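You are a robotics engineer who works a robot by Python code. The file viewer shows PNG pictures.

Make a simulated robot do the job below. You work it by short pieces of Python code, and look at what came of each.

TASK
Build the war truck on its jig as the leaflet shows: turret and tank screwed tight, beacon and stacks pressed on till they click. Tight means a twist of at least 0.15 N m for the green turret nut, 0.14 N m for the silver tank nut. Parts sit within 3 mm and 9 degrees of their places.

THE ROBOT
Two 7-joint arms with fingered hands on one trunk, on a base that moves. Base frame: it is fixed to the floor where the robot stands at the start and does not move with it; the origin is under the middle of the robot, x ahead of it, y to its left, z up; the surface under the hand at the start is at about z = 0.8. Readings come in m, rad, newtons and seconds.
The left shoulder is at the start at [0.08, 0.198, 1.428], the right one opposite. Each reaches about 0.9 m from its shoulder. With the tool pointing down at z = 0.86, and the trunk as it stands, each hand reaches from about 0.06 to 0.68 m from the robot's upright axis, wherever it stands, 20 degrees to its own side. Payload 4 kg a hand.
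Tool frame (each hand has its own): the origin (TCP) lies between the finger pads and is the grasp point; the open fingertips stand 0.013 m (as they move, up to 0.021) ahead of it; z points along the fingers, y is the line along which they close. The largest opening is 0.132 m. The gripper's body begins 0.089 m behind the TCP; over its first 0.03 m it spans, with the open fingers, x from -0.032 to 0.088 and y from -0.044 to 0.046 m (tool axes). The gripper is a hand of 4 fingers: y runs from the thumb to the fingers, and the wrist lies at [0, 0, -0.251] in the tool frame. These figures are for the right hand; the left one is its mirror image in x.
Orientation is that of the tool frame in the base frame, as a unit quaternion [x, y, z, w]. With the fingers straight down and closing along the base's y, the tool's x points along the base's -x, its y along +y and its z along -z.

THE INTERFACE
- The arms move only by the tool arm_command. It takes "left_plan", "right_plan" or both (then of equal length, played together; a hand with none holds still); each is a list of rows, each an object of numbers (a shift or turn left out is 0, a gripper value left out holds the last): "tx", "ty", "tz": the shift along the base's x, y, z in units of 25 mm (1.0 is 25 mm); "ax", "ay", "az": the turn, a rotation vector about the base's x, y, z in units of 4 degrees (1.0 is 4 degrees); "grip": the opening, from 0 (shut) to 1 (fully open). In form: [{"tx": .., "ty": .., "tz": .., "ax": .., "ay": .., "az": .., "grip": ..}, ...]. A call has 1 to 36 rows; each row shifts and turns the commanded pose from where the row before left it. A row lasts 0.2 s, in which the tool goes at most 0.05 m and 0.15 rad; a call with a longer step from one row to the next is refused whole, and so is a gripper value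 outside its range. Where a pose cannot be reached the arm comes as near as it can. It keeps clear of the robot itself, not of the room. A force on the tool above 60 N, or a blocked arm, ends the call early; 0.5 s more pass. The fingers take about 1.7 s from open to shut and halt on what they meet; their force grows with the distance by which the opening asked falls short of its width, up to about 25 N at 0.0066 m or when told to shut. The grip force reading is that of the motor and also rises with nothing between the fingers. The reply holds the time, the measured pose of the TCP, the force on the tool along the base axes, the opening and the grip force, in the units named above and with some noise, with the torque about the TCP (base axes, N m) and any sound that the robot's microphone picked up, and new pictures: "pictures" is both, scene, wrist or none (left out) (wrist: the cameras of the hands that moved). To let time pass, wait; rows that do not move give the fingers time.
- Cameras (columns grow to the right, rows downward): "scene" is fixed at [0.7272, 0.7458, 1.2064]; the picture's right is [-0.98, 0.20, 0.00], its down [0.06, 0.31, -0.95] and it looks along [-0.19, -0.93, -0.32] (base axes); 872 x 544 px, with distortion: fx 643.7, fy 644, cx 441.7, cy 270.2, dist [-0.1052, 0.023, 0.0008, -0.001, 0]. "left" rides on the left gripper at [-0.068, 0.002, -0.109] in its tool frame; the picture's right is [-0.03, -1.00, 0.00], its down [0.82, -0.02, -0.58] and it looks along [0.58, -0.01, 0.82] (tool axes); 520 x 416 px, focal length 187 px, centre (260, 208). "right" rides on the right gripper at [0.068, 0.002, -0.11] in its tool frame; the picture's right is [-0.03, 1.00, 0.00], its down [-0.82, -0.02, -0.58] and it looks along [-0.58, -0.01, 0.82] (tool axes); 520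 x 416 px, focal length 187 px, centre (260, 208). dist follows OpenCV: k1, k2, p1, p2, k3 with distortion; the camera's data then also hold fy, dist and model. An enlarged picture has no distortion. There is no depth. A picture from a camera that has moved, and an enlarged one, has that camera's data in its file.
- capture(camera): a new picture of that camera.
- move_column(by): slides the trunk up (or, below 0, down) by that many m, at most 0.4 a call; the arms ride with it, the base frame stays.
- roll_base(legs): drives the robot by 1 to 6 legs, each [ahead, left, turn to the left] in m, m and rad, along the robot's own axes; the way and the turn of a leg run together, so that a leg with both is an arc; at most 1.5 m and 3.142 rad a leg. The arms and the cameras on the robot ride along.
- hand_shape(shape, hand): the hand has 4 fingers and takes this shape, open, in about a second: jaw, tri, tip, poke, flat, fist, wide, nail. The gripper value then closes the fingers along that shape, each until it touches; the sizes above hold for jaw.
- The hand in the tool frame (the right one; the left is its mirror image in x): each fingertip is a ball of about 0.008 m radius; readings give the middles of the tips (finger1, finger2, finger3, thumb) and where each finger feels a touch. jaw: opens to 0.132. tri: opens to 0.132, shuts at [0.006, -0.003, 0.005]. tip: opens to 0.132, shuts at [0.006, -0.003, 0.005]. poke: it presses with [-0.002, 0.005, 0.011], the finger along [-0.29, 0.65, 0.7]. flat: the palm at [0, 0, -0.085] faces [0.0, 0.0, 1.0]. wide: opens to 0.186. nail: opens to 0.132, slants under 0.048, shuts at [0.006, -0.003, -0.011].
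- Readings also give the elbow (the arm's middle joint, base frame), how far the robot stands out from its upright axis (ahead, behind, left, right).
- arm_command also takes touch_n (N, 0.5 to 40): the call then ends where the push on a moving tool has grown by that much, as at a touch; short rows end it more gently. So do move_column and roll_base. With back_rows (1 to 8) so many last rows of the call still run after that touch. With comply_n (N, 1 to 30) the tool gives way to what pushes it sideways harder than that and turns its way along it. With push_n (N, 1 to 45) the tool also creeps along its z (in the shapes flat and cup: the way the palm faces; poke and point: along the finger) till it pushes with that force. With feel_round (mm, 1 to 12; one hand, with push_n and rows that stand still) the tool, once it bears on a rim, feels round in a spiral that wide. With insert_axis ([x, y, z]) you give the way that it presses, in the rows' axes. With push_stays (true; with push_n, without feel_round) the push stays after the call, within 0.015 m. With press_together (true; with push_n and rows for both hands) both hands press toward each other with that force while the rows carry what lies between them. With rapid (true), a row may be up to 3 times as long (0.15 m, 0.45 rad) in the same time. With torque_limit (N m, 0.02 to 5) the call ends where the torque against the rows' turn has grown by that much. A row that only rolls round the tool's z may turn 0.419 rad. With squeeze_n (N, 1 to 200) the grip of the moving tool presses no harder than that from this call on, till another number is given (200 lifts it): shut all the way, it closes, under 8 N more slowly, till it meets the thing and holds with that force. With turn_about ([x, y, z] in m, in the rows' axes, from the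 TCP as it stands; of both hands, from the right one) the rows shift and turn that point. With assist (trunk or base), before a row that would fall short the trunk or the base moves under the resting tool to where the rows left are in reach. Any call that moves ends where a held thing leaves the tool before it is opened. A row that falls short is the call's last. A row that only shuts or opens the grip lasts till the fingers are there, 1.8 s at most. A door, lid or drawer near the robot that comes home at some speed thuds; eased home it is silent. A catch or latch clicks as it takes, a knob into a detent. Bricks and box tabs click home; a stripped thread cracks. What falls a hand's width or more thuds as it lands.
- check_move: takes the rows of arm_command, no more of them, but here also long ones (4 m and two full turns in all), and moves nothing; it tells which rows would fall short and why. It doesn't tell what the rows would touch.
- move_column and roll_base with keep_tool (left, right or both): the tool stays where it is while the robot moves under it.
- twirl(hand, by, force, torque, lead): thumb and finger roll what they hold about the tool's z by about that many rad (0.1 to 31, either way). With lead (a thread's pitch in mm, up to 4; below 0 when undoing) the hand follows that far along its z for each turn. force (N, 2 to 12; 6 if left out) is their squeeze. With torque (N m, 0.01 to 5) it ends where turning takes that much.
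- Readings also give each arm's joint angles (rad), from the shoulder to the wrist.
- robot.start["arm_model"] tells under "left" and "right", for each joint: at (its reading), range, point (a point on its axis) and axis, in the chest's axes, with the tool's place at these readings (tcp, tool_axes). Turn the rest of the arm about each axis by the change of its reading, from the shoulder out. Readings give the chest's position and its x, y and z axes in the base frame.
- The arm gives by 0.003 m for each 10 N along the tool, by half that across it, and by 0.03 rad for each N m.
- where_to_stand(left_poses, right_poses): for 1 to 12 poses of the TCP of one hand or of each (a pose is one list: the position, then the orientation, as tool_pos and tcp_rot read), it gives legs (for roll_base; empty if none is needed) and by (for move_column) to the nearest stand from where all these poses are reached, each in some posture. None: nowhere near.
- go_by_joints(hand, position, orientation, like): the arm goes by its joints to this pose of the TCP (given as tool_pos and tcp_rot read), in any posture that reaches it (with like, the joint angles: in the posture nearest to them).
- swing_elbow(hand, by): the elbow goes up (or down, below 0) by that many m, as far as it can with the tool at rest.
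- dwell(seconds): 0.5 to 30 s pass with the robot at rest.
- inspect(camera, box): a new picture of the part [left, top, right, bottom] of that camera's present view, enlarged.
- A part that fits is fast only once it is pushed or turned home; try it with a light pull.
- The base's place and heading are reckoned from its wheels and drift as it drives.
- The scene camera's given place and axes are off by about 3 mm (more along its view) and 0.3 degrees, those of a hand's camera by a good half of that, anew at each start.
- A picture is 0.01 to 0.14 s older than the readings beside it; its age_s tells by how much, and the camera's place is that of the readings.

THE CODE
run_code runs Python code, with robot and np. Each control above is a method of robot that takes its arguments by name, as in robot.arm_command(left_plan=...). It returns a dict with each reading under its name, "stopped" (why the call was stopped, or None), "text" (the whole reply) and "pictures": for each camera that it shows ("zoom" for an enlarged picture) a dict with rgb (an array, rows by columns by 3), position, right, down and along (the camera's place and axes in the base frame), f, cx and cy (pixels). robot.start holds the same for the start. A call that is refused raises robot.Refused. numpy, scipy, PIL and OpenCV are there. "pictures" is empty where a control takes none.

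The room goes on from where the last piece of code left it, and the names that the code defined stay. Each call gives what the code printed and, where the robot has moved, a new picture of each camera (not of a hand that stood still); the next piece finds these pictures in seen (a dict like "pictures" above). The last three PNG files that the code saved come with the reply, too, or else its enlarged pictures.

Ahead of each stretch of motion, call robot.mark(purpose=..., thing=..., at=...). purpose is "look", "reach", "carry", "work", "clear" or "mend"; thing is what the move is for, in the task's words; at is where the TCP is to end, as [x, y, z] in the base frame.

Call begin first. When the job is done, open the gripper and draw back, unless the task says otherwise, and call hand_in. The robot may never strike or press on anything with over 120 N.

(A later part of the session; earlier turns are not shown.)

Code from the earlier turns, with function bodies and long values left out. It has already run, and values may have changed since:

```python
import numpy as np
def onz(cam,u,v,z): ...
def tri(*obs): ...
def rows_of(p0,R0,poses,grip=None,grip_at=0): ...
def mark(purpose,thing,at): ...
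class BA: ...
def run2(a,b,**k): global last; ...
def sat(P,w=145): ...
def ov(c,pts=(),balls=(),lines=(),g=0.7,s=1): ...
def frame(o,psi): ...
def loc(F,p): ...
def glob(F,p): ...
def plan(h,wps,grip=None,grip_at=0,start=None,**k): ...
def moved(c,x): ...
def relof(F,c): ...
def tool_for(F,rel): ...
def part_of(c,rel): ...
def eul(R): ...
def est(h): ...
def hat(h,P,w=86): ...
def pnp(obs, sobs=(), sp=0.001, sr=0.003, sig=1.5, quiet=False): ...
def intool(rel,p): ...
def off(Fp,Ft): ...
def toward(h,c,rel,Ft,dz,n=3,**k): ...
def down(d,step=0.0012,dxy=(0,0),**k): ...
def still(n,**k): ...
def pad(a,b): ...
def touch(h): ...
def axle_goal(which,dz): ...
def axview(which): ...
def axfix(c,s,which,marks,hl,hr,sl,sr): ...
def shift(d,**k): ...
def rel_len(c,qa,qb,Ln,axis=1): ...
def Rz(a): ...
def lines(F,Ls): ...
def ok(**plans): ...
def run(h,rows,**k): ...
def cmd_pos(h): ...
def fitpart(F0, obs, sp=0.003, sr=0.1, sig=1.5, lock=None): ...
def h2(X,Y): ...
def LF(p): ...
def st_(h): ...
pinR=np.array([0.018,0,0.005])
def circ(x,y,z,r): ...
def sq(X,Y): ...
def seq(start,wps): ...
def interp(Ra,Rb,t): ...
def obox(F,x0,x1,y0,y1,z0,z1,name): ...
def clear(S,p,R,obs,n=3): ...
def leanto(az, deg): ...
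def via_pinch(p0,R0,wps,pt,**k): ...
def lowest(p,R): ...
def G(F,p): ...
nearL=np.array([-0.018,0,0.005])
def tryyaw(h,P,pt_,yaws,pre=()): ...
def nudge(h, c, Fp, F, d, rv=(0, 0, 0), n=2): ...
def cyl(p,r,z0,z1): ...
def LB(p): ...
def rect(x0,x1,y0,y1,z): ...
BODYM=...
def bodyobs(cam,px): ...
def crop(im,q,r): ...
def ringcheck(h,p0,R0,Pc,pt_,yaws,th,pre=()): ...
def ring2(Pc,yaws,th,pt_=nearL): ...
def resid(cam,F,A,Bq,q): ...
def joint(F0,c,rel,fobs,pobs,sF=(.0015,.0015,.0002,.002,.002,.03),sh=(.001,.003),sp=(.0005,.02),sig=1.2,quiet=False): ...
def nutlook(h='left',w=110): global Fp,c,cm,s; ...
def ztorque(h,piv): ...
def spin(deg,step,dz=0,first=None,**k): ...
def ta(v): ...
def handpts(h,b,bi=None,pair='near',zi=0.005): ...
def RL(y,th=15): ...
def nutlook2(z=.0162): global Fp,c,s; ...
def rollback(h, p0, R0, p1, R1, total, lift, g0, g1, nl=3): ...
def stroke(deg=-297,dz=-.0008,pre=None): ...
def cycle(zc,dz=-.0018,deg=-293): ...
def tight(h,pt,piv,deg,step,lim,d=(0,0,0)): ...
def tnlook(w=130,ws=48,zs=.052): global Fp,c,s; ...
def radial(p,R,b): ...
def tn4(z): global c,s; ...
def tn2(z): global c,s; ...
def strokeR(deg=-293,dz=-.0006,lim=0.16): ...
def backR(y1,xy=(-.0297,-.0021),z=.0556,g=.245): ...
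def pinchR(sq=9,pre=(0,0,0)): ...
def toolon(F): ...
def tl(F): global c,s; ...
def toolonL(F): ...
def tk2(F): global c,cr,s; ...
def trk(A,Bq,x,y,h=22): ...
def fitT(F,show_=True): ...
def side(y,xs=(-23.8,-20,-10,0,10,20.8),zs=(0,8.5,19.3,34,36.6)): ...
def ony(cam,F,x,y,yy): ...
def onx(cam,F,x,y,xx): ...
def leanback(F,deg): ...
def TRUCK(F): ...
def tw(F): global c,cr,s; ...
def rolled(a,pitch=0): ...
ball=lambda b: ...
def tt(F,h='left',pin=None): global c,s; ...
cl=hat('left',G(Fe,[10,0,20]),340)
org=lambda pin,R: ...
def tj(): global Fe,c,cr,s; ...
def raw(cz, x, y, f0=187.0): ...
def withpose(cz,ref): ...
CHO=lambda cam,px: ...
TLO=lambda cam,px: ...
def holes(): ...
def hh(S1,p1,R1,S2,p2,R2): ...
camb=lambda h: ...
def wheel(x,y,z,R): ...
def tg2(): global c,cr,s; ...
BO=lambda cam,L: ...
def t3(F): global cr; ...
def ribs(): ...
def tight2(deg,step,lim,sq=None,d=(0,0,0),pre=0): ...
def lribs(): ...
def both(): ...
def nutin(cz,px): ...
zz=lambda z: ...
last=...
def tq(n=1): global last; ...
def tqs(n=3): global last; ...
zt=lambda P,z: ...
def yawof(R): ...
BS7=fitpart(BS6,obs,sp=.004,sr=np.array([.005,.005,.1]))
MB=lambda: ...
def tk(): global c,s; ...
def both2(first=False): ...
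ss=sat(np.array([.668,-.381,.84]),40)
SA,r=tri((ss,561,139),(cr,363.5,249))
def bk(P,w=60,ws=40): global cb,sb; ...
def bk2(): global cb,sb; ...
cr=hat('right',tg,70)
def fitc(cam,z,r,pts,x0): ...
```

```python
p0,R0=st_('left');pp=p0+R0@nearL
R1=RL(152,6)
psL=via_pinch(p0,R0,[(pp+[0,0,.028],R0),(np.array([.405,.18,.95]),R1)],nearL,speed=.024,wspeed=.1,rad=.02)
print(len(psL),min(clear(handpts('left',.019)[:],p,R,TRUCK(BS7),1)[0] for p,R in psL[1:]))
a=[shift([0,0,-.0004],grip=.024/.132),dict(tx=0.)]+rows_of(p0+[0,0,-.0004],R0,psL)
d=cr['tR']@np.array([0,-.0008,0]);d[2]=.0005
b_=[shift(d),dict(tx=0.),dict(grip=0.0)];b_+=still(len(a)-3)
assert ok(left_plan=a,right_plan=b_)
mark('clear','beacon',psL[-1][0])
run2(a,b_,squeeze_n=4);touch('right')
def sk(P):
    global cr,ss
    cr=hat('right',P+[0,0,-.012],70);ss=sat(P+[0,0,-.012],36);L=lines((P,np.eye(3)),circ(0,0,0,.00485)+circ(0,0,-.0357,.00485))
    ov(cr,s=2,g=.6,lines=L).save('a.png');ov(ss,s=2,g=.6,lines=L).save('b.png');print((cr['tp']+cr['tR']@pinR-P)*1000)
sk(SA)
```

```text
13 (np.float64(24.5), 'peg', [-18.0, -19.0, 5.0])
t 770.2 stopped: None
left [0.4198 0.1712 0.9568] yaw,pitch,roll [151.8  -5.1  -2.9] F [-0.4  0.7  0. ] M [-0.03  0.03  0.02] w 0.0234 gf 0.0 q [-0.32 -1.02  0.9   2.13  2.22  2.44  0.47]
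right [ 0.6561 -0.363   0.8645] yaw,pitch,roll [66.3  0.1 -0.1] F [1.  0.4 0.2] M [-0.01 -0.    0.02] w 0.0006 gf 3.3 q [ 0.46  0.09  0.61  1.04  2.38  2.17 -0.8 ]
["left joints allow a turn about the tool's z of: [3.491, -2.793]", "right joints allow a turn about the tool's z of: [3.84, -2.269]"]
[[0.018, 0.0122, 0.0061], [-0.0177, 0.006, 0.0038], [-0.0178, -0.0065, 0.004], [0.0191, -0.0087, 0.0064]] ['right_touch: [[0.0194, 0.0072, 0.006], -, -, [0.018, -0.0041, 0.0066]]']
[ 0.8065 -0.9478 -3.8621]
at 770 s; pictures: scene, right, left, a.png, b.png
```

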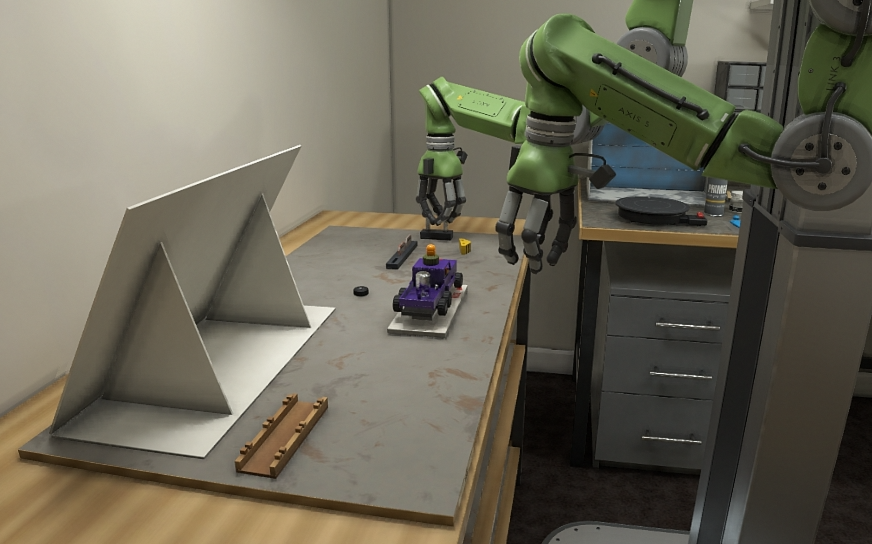

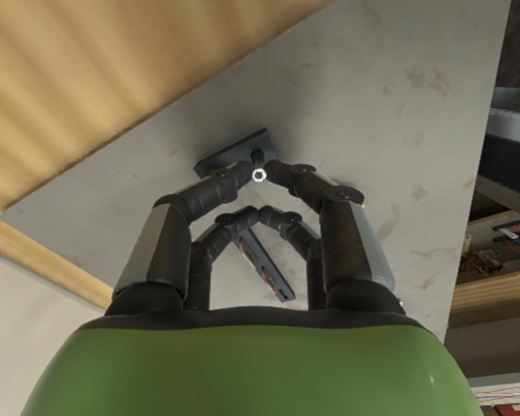

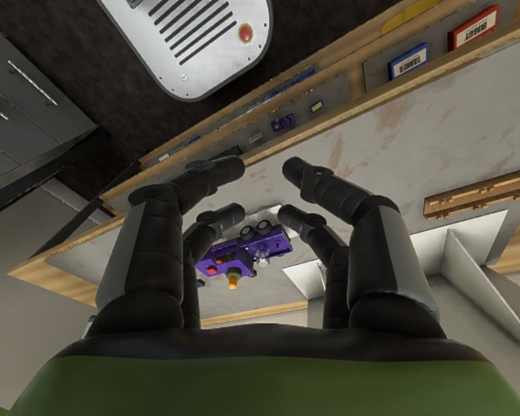

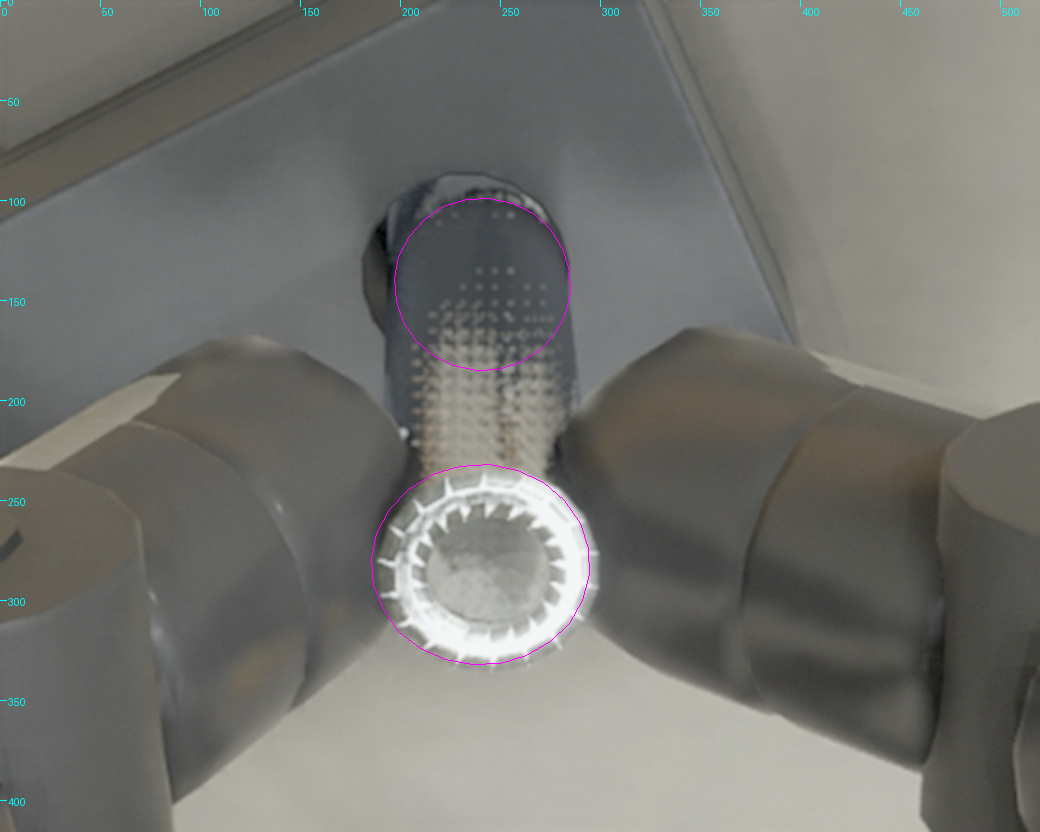

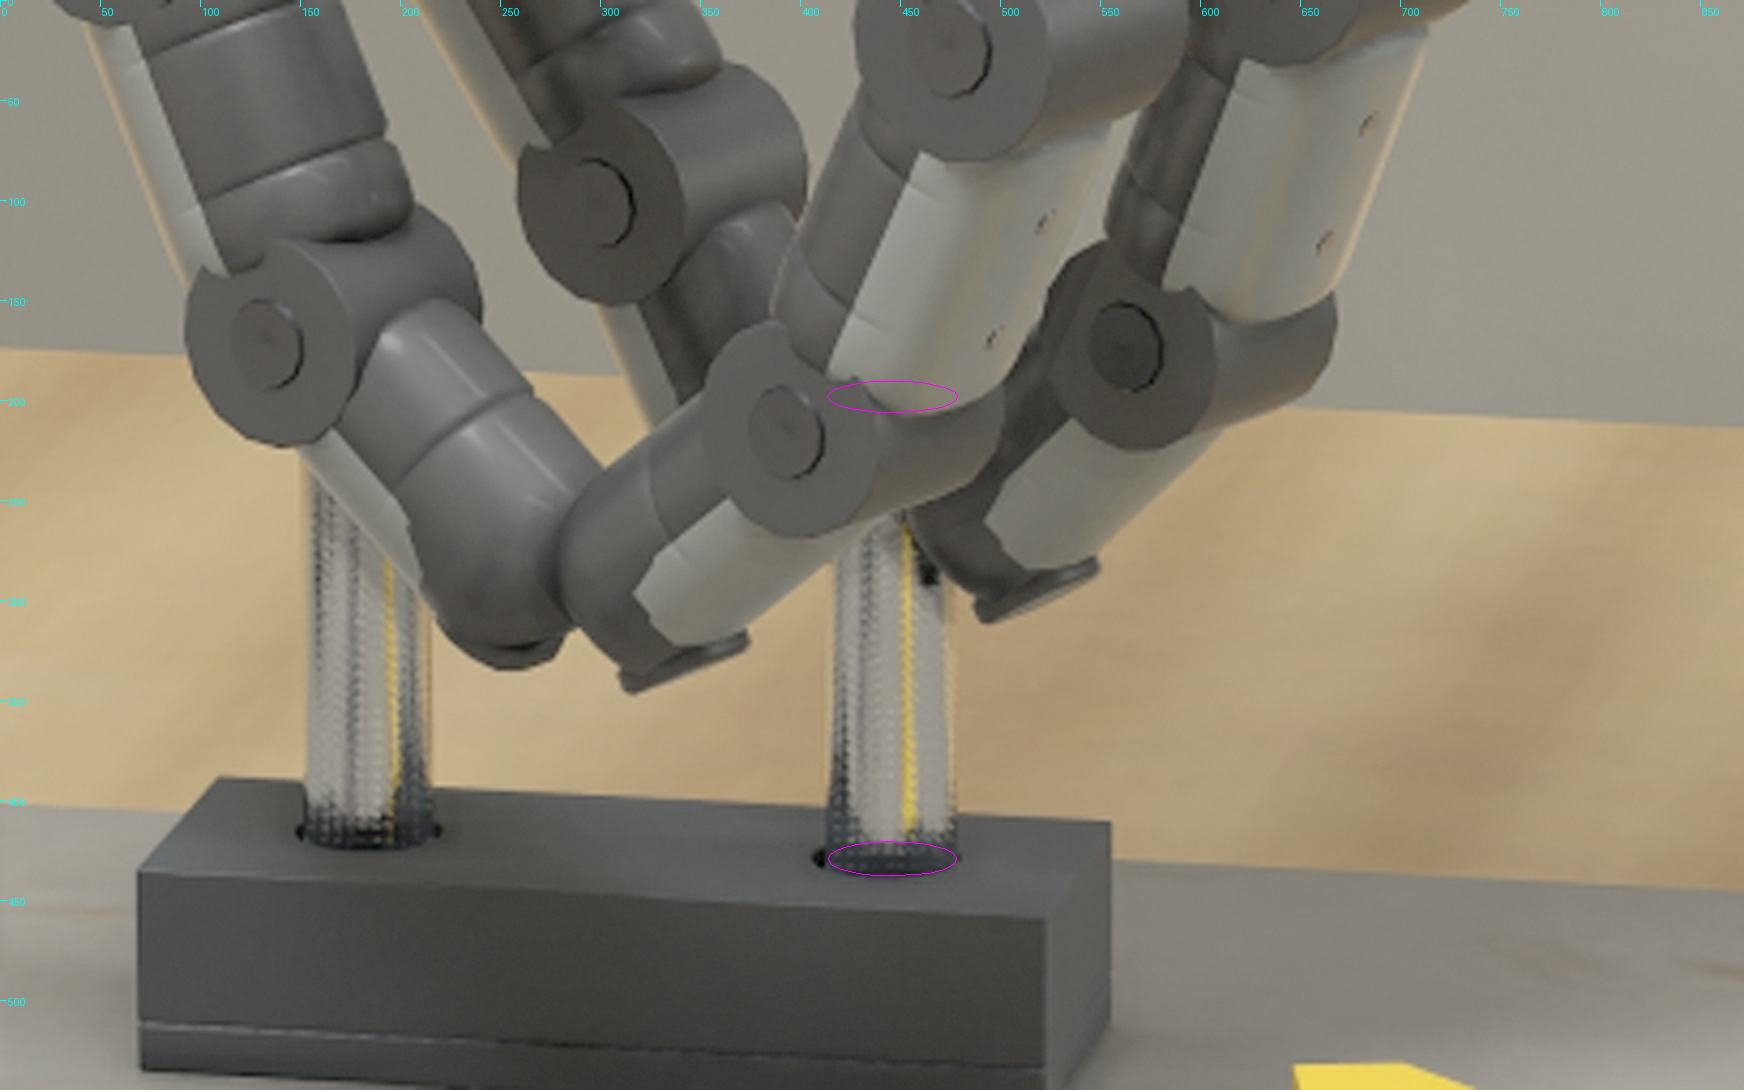

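```python
SL=.0474
top=onz(cr,243,284,SA[2]);STt=cr['tR'].T@(top-cr['tp']);SBt=cr['tR'].T@(top-[0,0,SL]-cr['tp']);print(STt*1000,SBt*1000)
p0,R0=st_('right');pp=p0+R0@SBt
R1=Rz(100-66.3)@R0
PG=G(BS7,[-35,-15,20]);print(PG)
wr=[(pp+[0,0,.045],R0),(np.array([.60,-.2,.925]),Rz(14)@R0),(np.array([.567,-.02,.935]),Rz(28)@R0),(np.r_[PG[:2],.925]+[0,.002,0],R1),(PG,R1)]
ps=via_pinch(p0,R0,wr,SBt,speed=.024,wspeed=.1,rad=[.02,.06,.04,.018,0])
ps=[(p0+[0,0,.002],R0)]+ps
hp=handpts('right',.0105,.006)+[(SBt-[0,0,z],.005) for z in np.linspace(.004,.045,10)]
OB=TRUCK(BS7)+[obox(BS7,-.007,.007,-.007,.007,.05,.067,'beacon')]
print(len(ps),sorted(clear(hp,p,R,OB,1)[0] for p,R in ps)[:3],[((p+R@SBt-pp)*1000).round(1).tolist() for p,R in ps[:4]])
pL,RLl=st_('left');print(min(hh(handpts('left',.02)+camb('left'),pL,RLl,hp+camb('right'),*b_) for b_ in ps))
rowsS=rows_of(p0,R0,ps)+still(2);print(ok(right_plan=rowsS))
```

```text
[17.404   1.3588  1.1381] [17.3512  1.3275 48.5381]
[0.5717 0.0717 0.8738]
27 [(np.float64(4.1), 'tank', [17.0, 1.0, 45.0]), (np.float64(4.3), 'tank', [17.0, 1.0, 45.0]), (np.float64(7.3), 'tank', [17.0, 1.0, 45.0])] [[0.0, 0.0, 2.0], [0.0, 0.0, 6.9], [0.0, 0.0, 23.6], [-1.9, 7.2, 44.7]]
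(np.float64(91.8), [0.0, 0.0, -130.0], [-27.0, 41.0, -114.0])
True
at 770 s; pictures: scene
```

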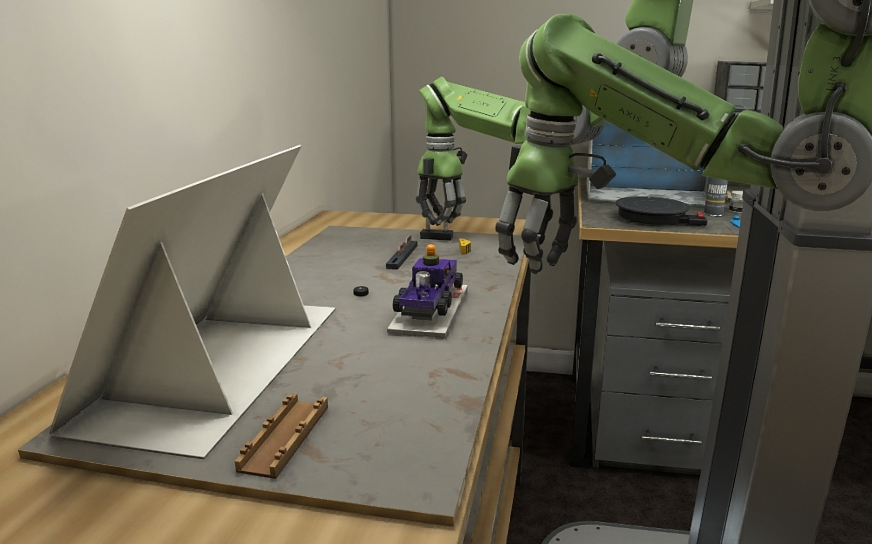

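```python
PG=G(BS7,[-33.5,-15,42])
wr=[(pp+[0,0,.05],R0),(np.array([.60,-.2,.92]),Rz(14)@R0),(np.array([.562,-.02,.928]),Rz(28)@R0),(np.r_[PG[:2],.922]+[-.002,.002,0],R1),(PG,R1)]
pre=[(p0+[0,0,z],R0) for z in (.0015,.004,.008,.013)]
ps=pre+via_pinch(*pre[-1],wr,SBt,speed=.024,wspeed=.1,rad=[.02,.06,.04,.018,0])
print(len(ps),sorted(clear(hp,p,R,OB,1)[0] for p,R in ps)[:3])
mark('carry','stack',ps[-1][0])
run('right',rows_of(p0,R0,ps)+still(2));touch('right')
def sk2(y,zc=30,w=60):
    global cr,ss,cl
    cr=hat('right',G(BS7,[-30,y,zc+12]),90);ss=sat(G(BS7,[-32,y,zc]),w);cl=hat('left',G(BS7,[-32,y,zc]),60)
    Bp=cr['tp']+cr['tR']@SBt;Tp=cr['tp']+cr['tR']@STt
    L=lines((Bp,np.eye(3)),circ(0,0,0,.00485))+lines((Tp,np.eye(3)),circ(0,0,0,.00485))+lines(BS7,BODYM[:1]+circ(-.032,y/1000,.013,.0025))
    ov(cr,s=2,g=.6,lines=L).save('a.png');ov(ss,s=2,g=.6,lines=L).save('b.png');ov(cl,s=2,g=.6,lines=L).save('c.png');print('stack bottom in body',(loc(BS7,Bp)*1000).round(1))
sk2(-15,36)
```

```text
28 [(np.float64(7.9), 'tank', [17.0, 1.0, 45.0]), (np.float64(9.2), 'beacon', [17.0, 1.0, 45.0]), (np.float64(12.7), 'tank', [17.0, 1.0, 45.0])]
t 777.1 stopped: None
right [0.5704 0.0887 0.9449] yaw,pitch,roll [99.8 -0.3 -0. ] F [0.4 0.7 0.1] M [ 0.01 -0.01  0.01] w 0.0006 gf 4.2 q [-0.64 -0.13  0.86  1.28  2.02  2.66 -0.64]
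["right joints allow a turn about the tool's z of: [3.84, -2.618]"]
[[0.018, 0.0122, 0.0061], [-0.0177, 0.006, 0.0038], [-0.0178, -0.0065, 0.004], [0.0191, -0.0087, 0.0064]] ['right_touch: [[0.0194, 0.0058, 0.0058], -, -, [0.0183, -0.0035, 0.0063]]']
stack bottom in body [-34.5 -14.5  42.7]
at 777 s; pictures: scene, right, a.png, b.png, c.png
```

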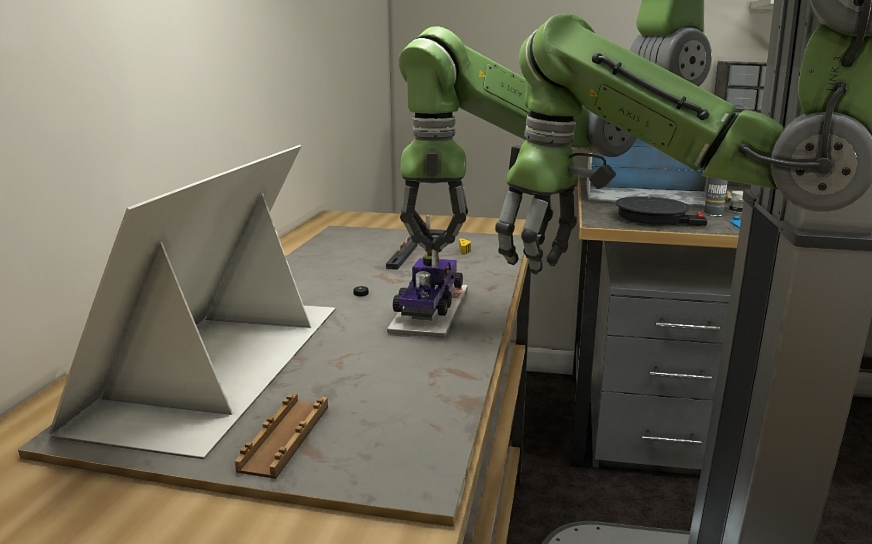

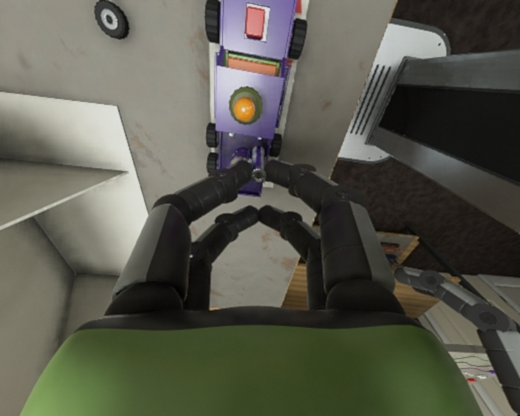

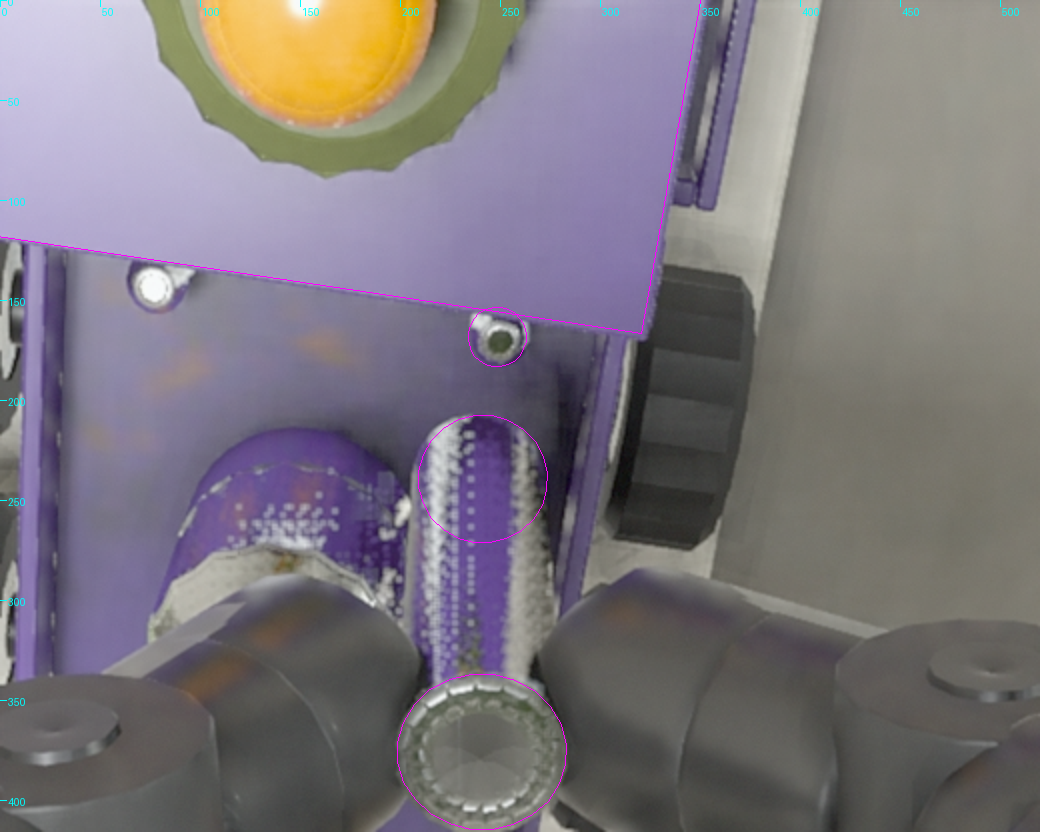

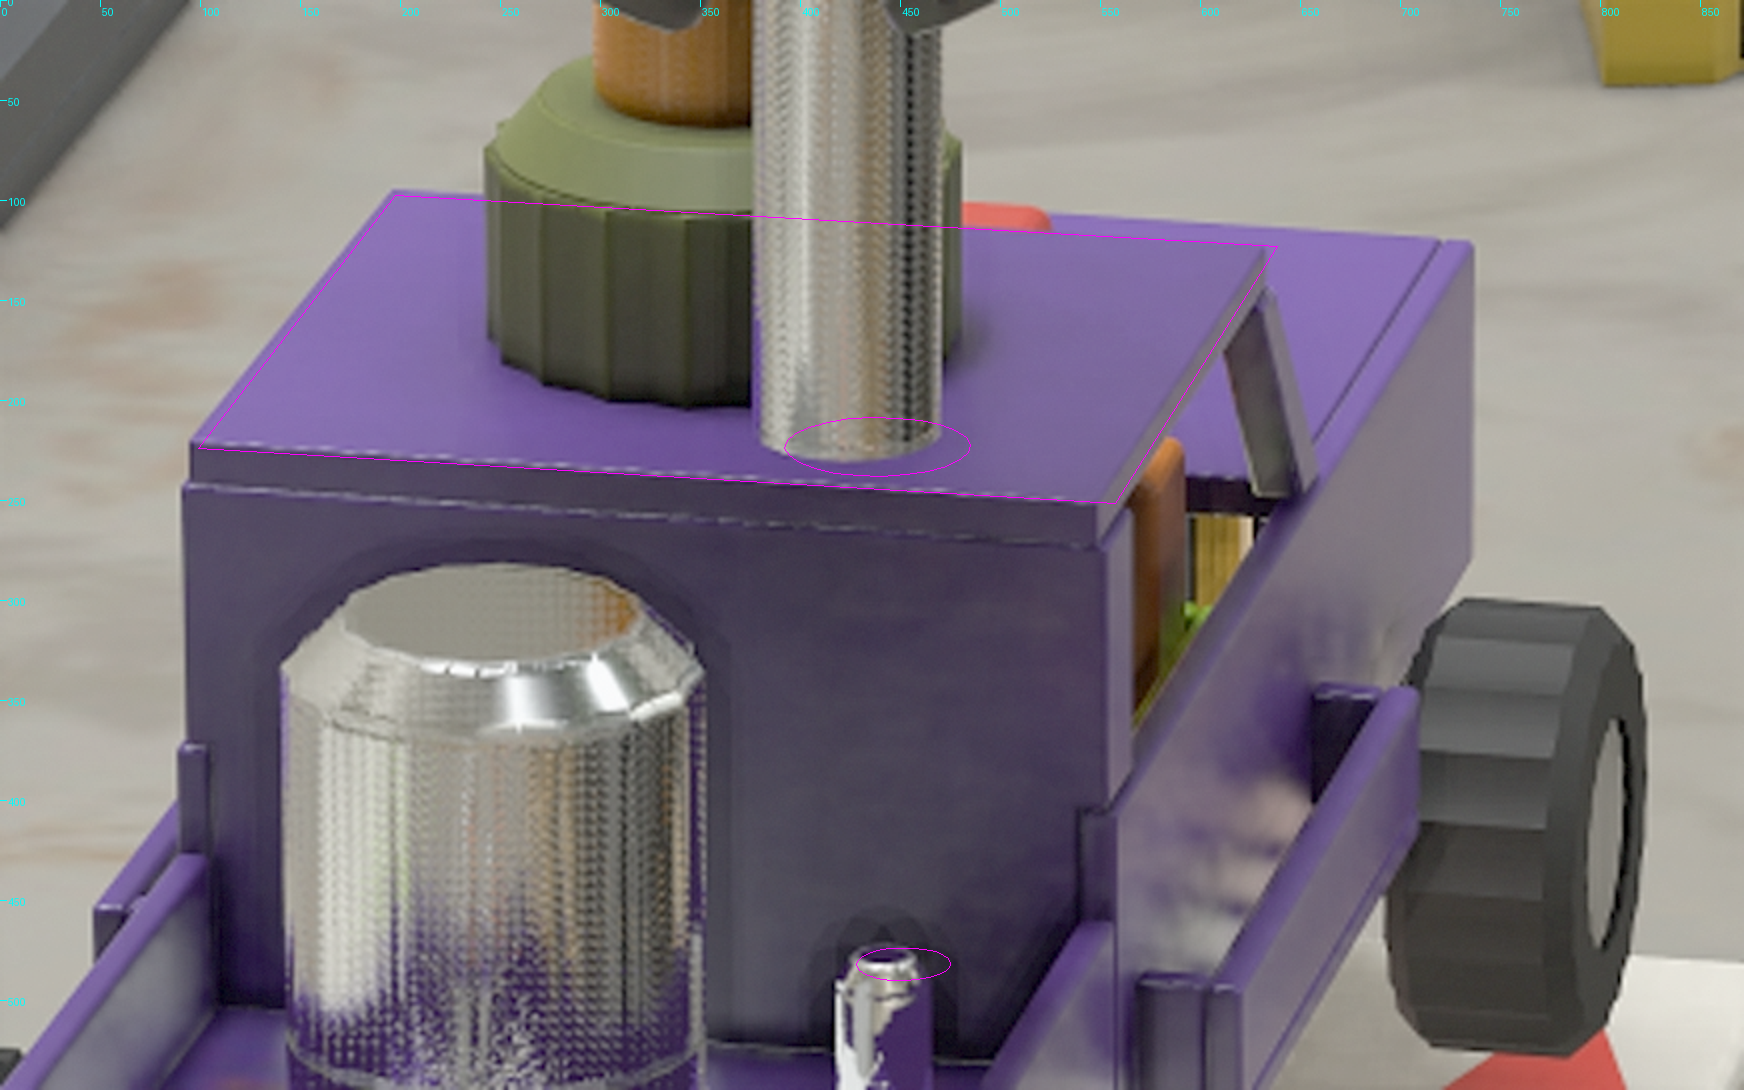

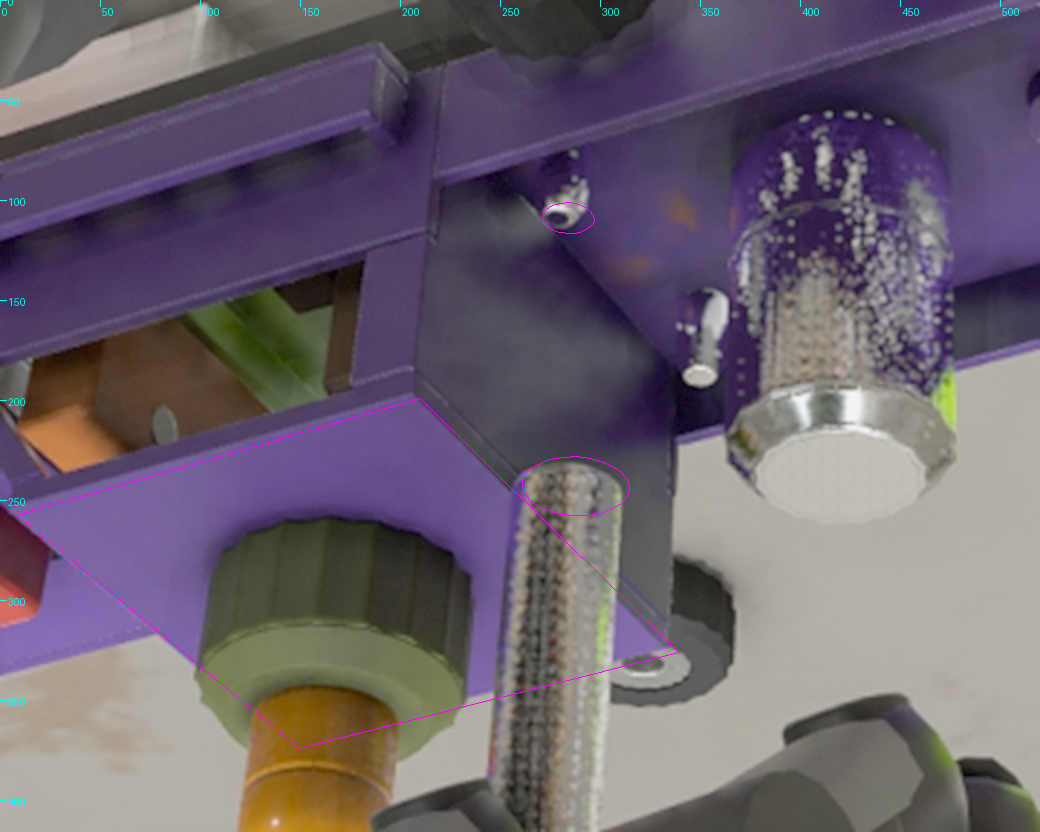

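```python
Sb,r=tri((cr,238,239),(ss,424,215),(cl,284,246));Pg,r2=tri((cr,250,170),(ss,442,479),(cl,280,108));print(Sb,r,Pg,r2,(Sb-Pg)*1000)
Pg2,r3=tri((cr,76.5,143),(cl,350,188));print('other peg',Pg2,r3,(tri((cr,250,170),(cl,280,108))[0]))
d=Pg+[0,0,.0035]-Sb;print(d)
mark('carry','stack',cmd_pos('right')+d)
run('right',[shift(d*np.array([.4,.4,.1])),shift(d*np.array([.4,.4,.22])),shift(d*np.array([.2,.2,.28])),shift(d*np.array([0,0,.22])),shift(d*np.array([0,0,.12])),shift(d*np.array([0,0,.06]))]+still(2));sk2(-15,18,40)
```

```text
[0.5732 0.0707 0.8969] [0.0005, 0.0009, 0.0007] [0.5718 0.0685 0.8669] [0.0005, 0.001, 0.0008] [ 1.4434  2.2384 29.9784]
other peg [0.6007 0.0683 0.8673] [0.0004, 0.0004] [0.5711 0.0685 0.867 ]
[-0.0014 -0.0022 -0.0265]
t 778.8 stopped: None
right [0.5684 0.0852 0.9182] yaw,pitch,roll [99.8 -0.3 -0. ] F [-0.   0.5  0.3] M [-0.01 -0.02  0.01] w 0.0006 gf 4.4 q [-0.64 -0.11  0.74  1.33  2.11  2.55 -0.55]
["right joints allow a turn about the tool's z of: [3.84, -2.793]"]
stack bottom in body [-31.4 -15.9  15.5]
at 779 s; pictures: scene, right, a.png, b.png, c.png
```

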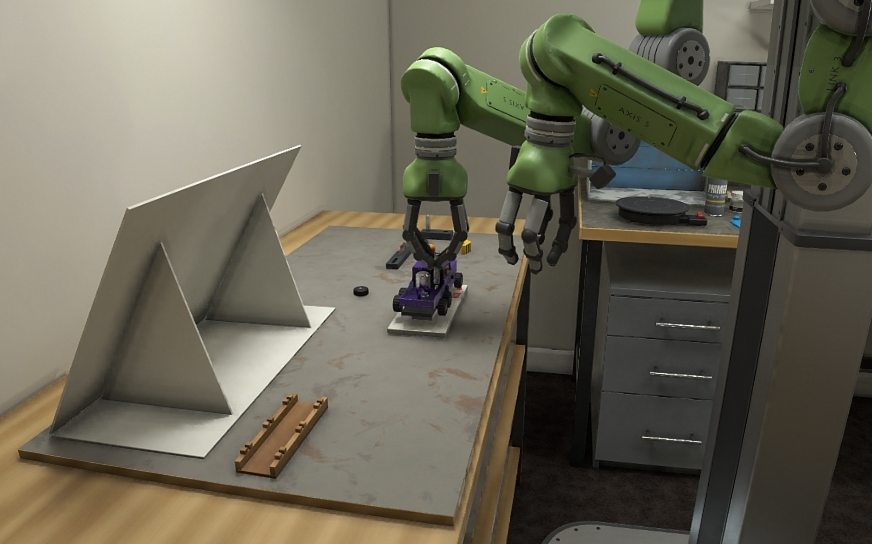

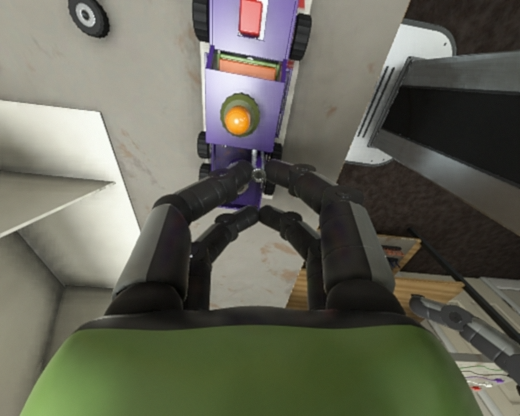

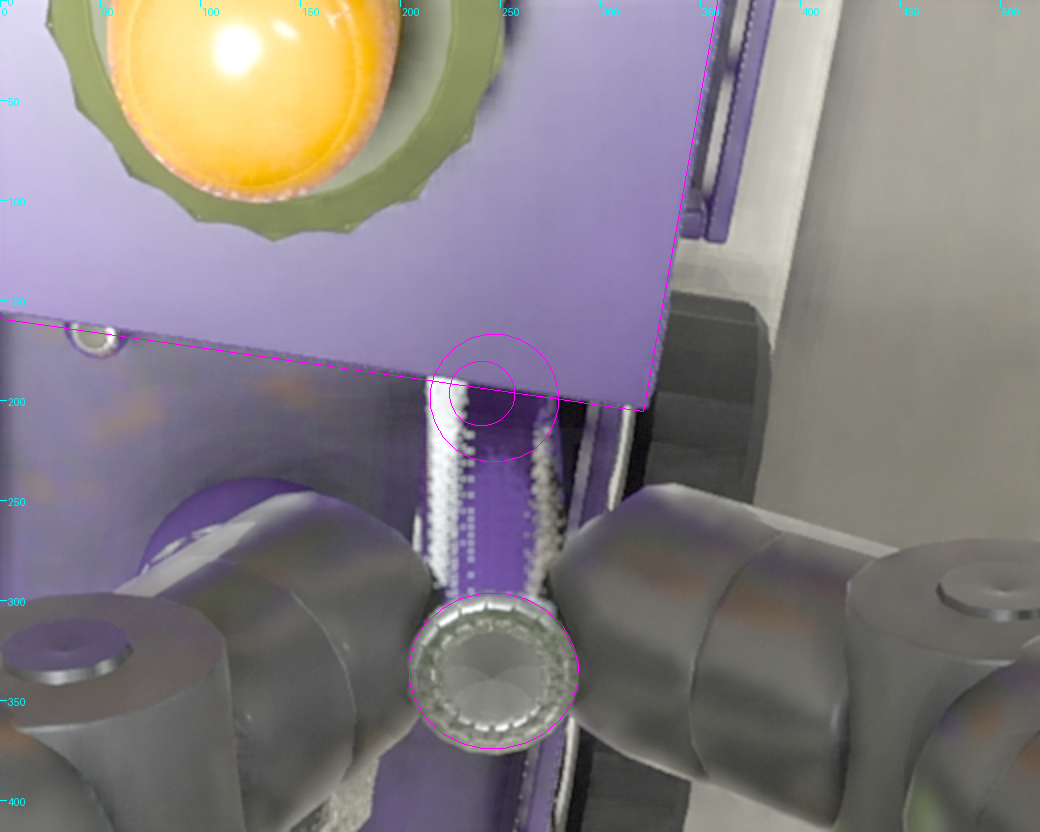

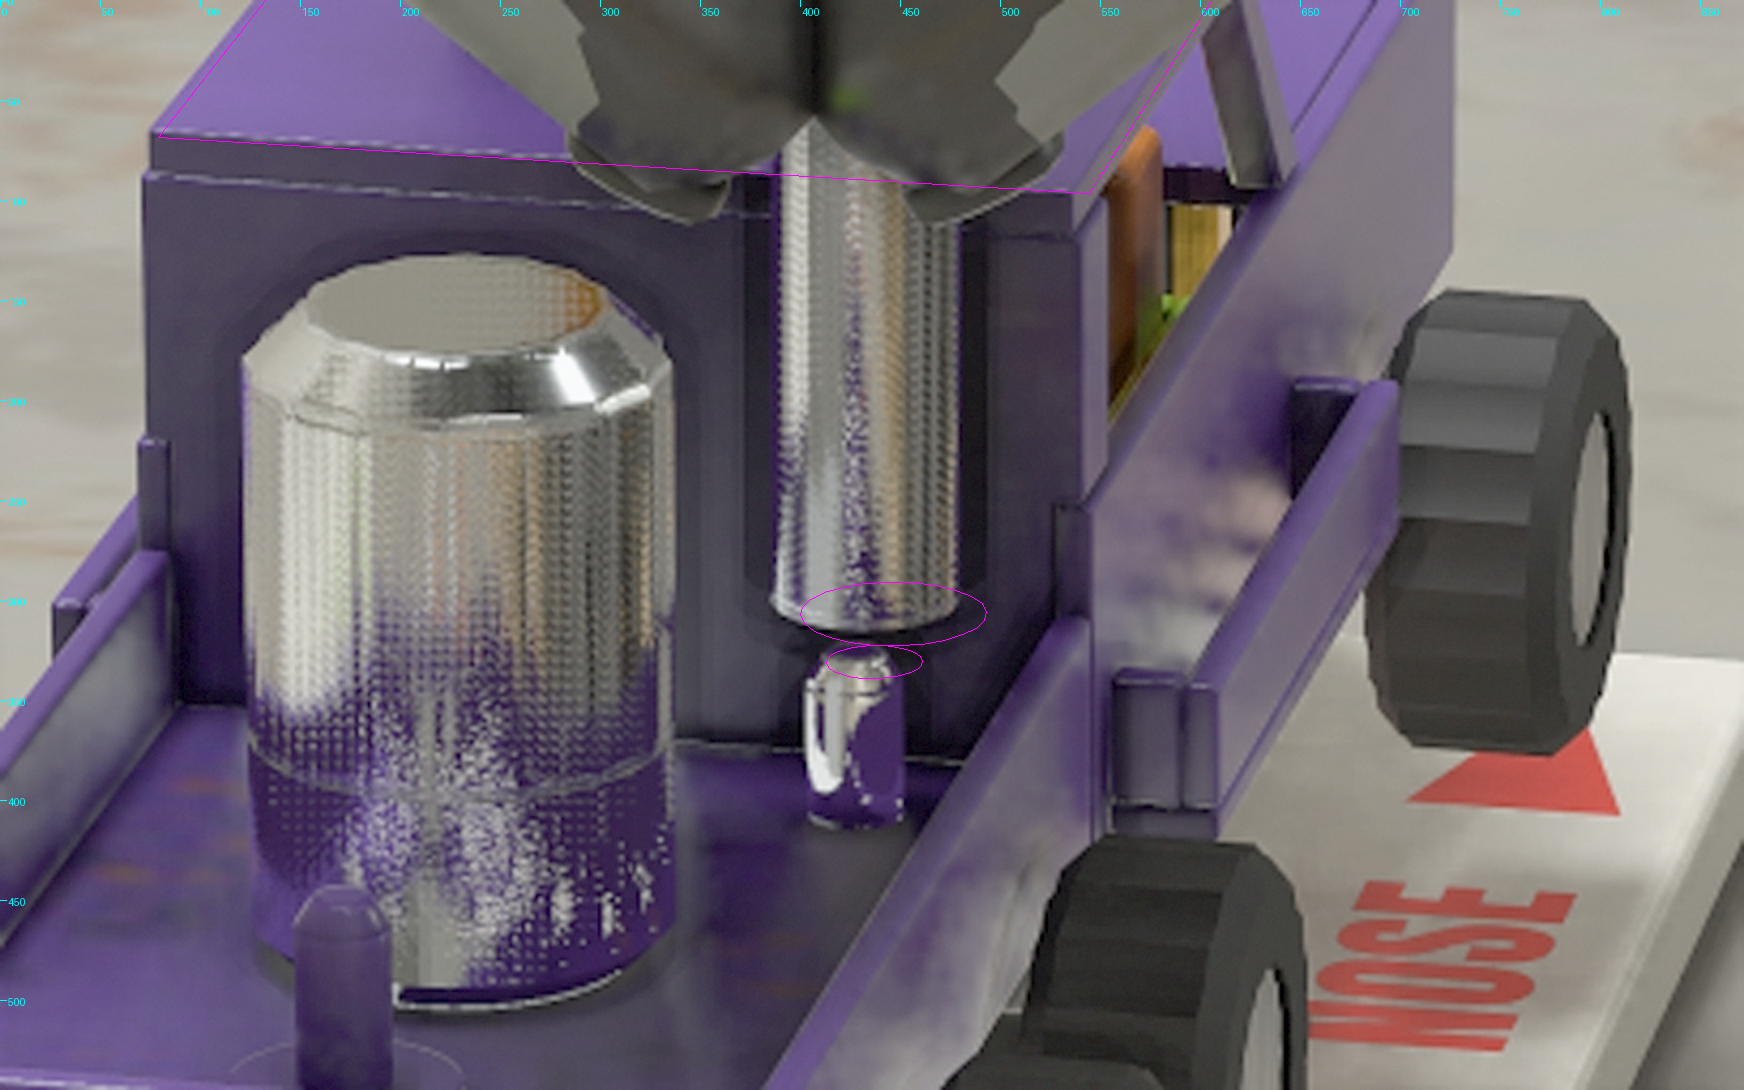

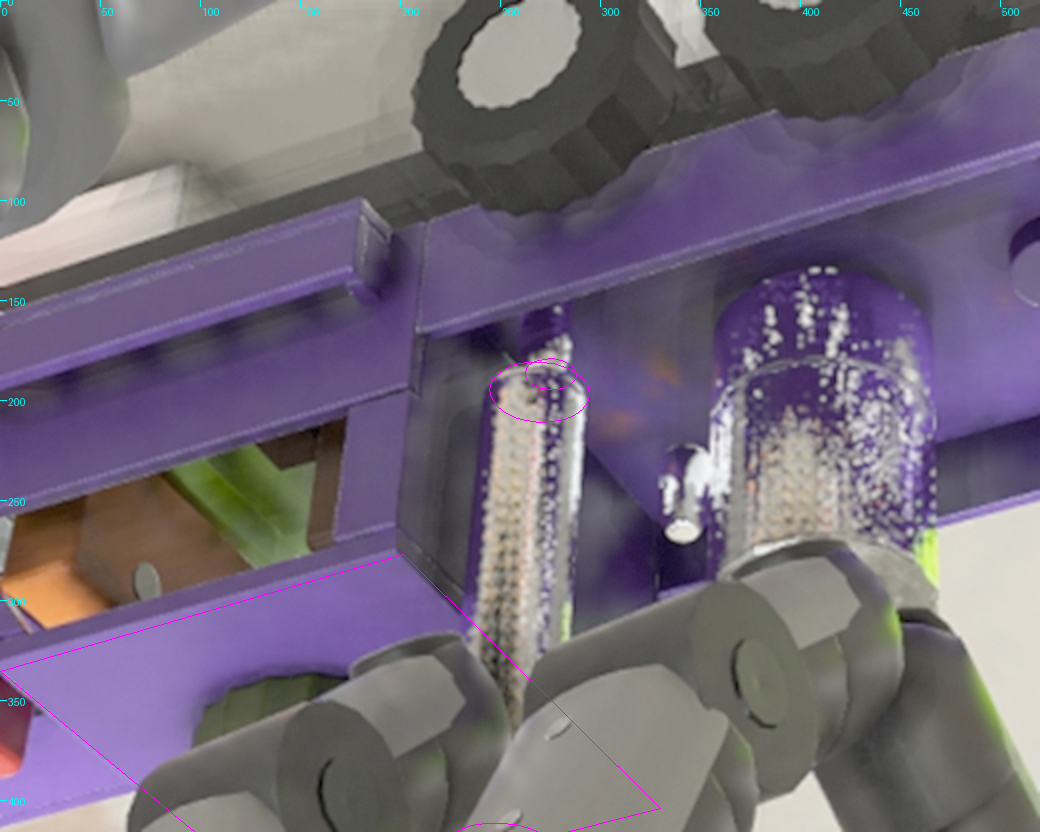

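```python
Sb,r=tri((ss,432.5,300),(cl,267,196));Pg,r2=tri((ss,428,328),(cl,271.5,186));e=Sb-Pg;print(r,r2,e*1000)
assert np.linalg.norm(e[:2])<.002
run('right',[shift([-e[0],-e[1],-.0004])]+down(.0085,step=.0014),touch_n=2.5,squeeze_n=6);touch('right');sk2(-15,18,40)
```

```text
[0.0007, 0.0007] [0.0005, 0.0005] [-0.4932 -0.493   2.7728]
t 780.9 stopped: None
right [0.5686 0.0844 0.909 ] yaw,pitch,roll [99.8 -0.3 -0. ] F [ 0.4 -0.  -0.7] M [-0.01  0.02  0.  ] w 0.0008 gf 6.1 q [-0.64 -0.1   0.7   1.34  2.14  2.51 -0.52]
["right joints allow a turn about the tool's z of: [3.665, -2.793]"]
[[0.018, 0.0122, 0.0061], [-0.0177, 0.006, 0.0038], [-0.0178, -0.0065, 0.004], [0.0191, -0.0087, 0.0064]] ['right_touch: [[0.0187, 0.0061, 0.0053], -, -, [0.0181, -0.0041, 0.0049]]']
stack bottom in body [-31.8 -16.3   6.5]
at 781 s; pictures: scene, right, a.png, b.png, c.png
```

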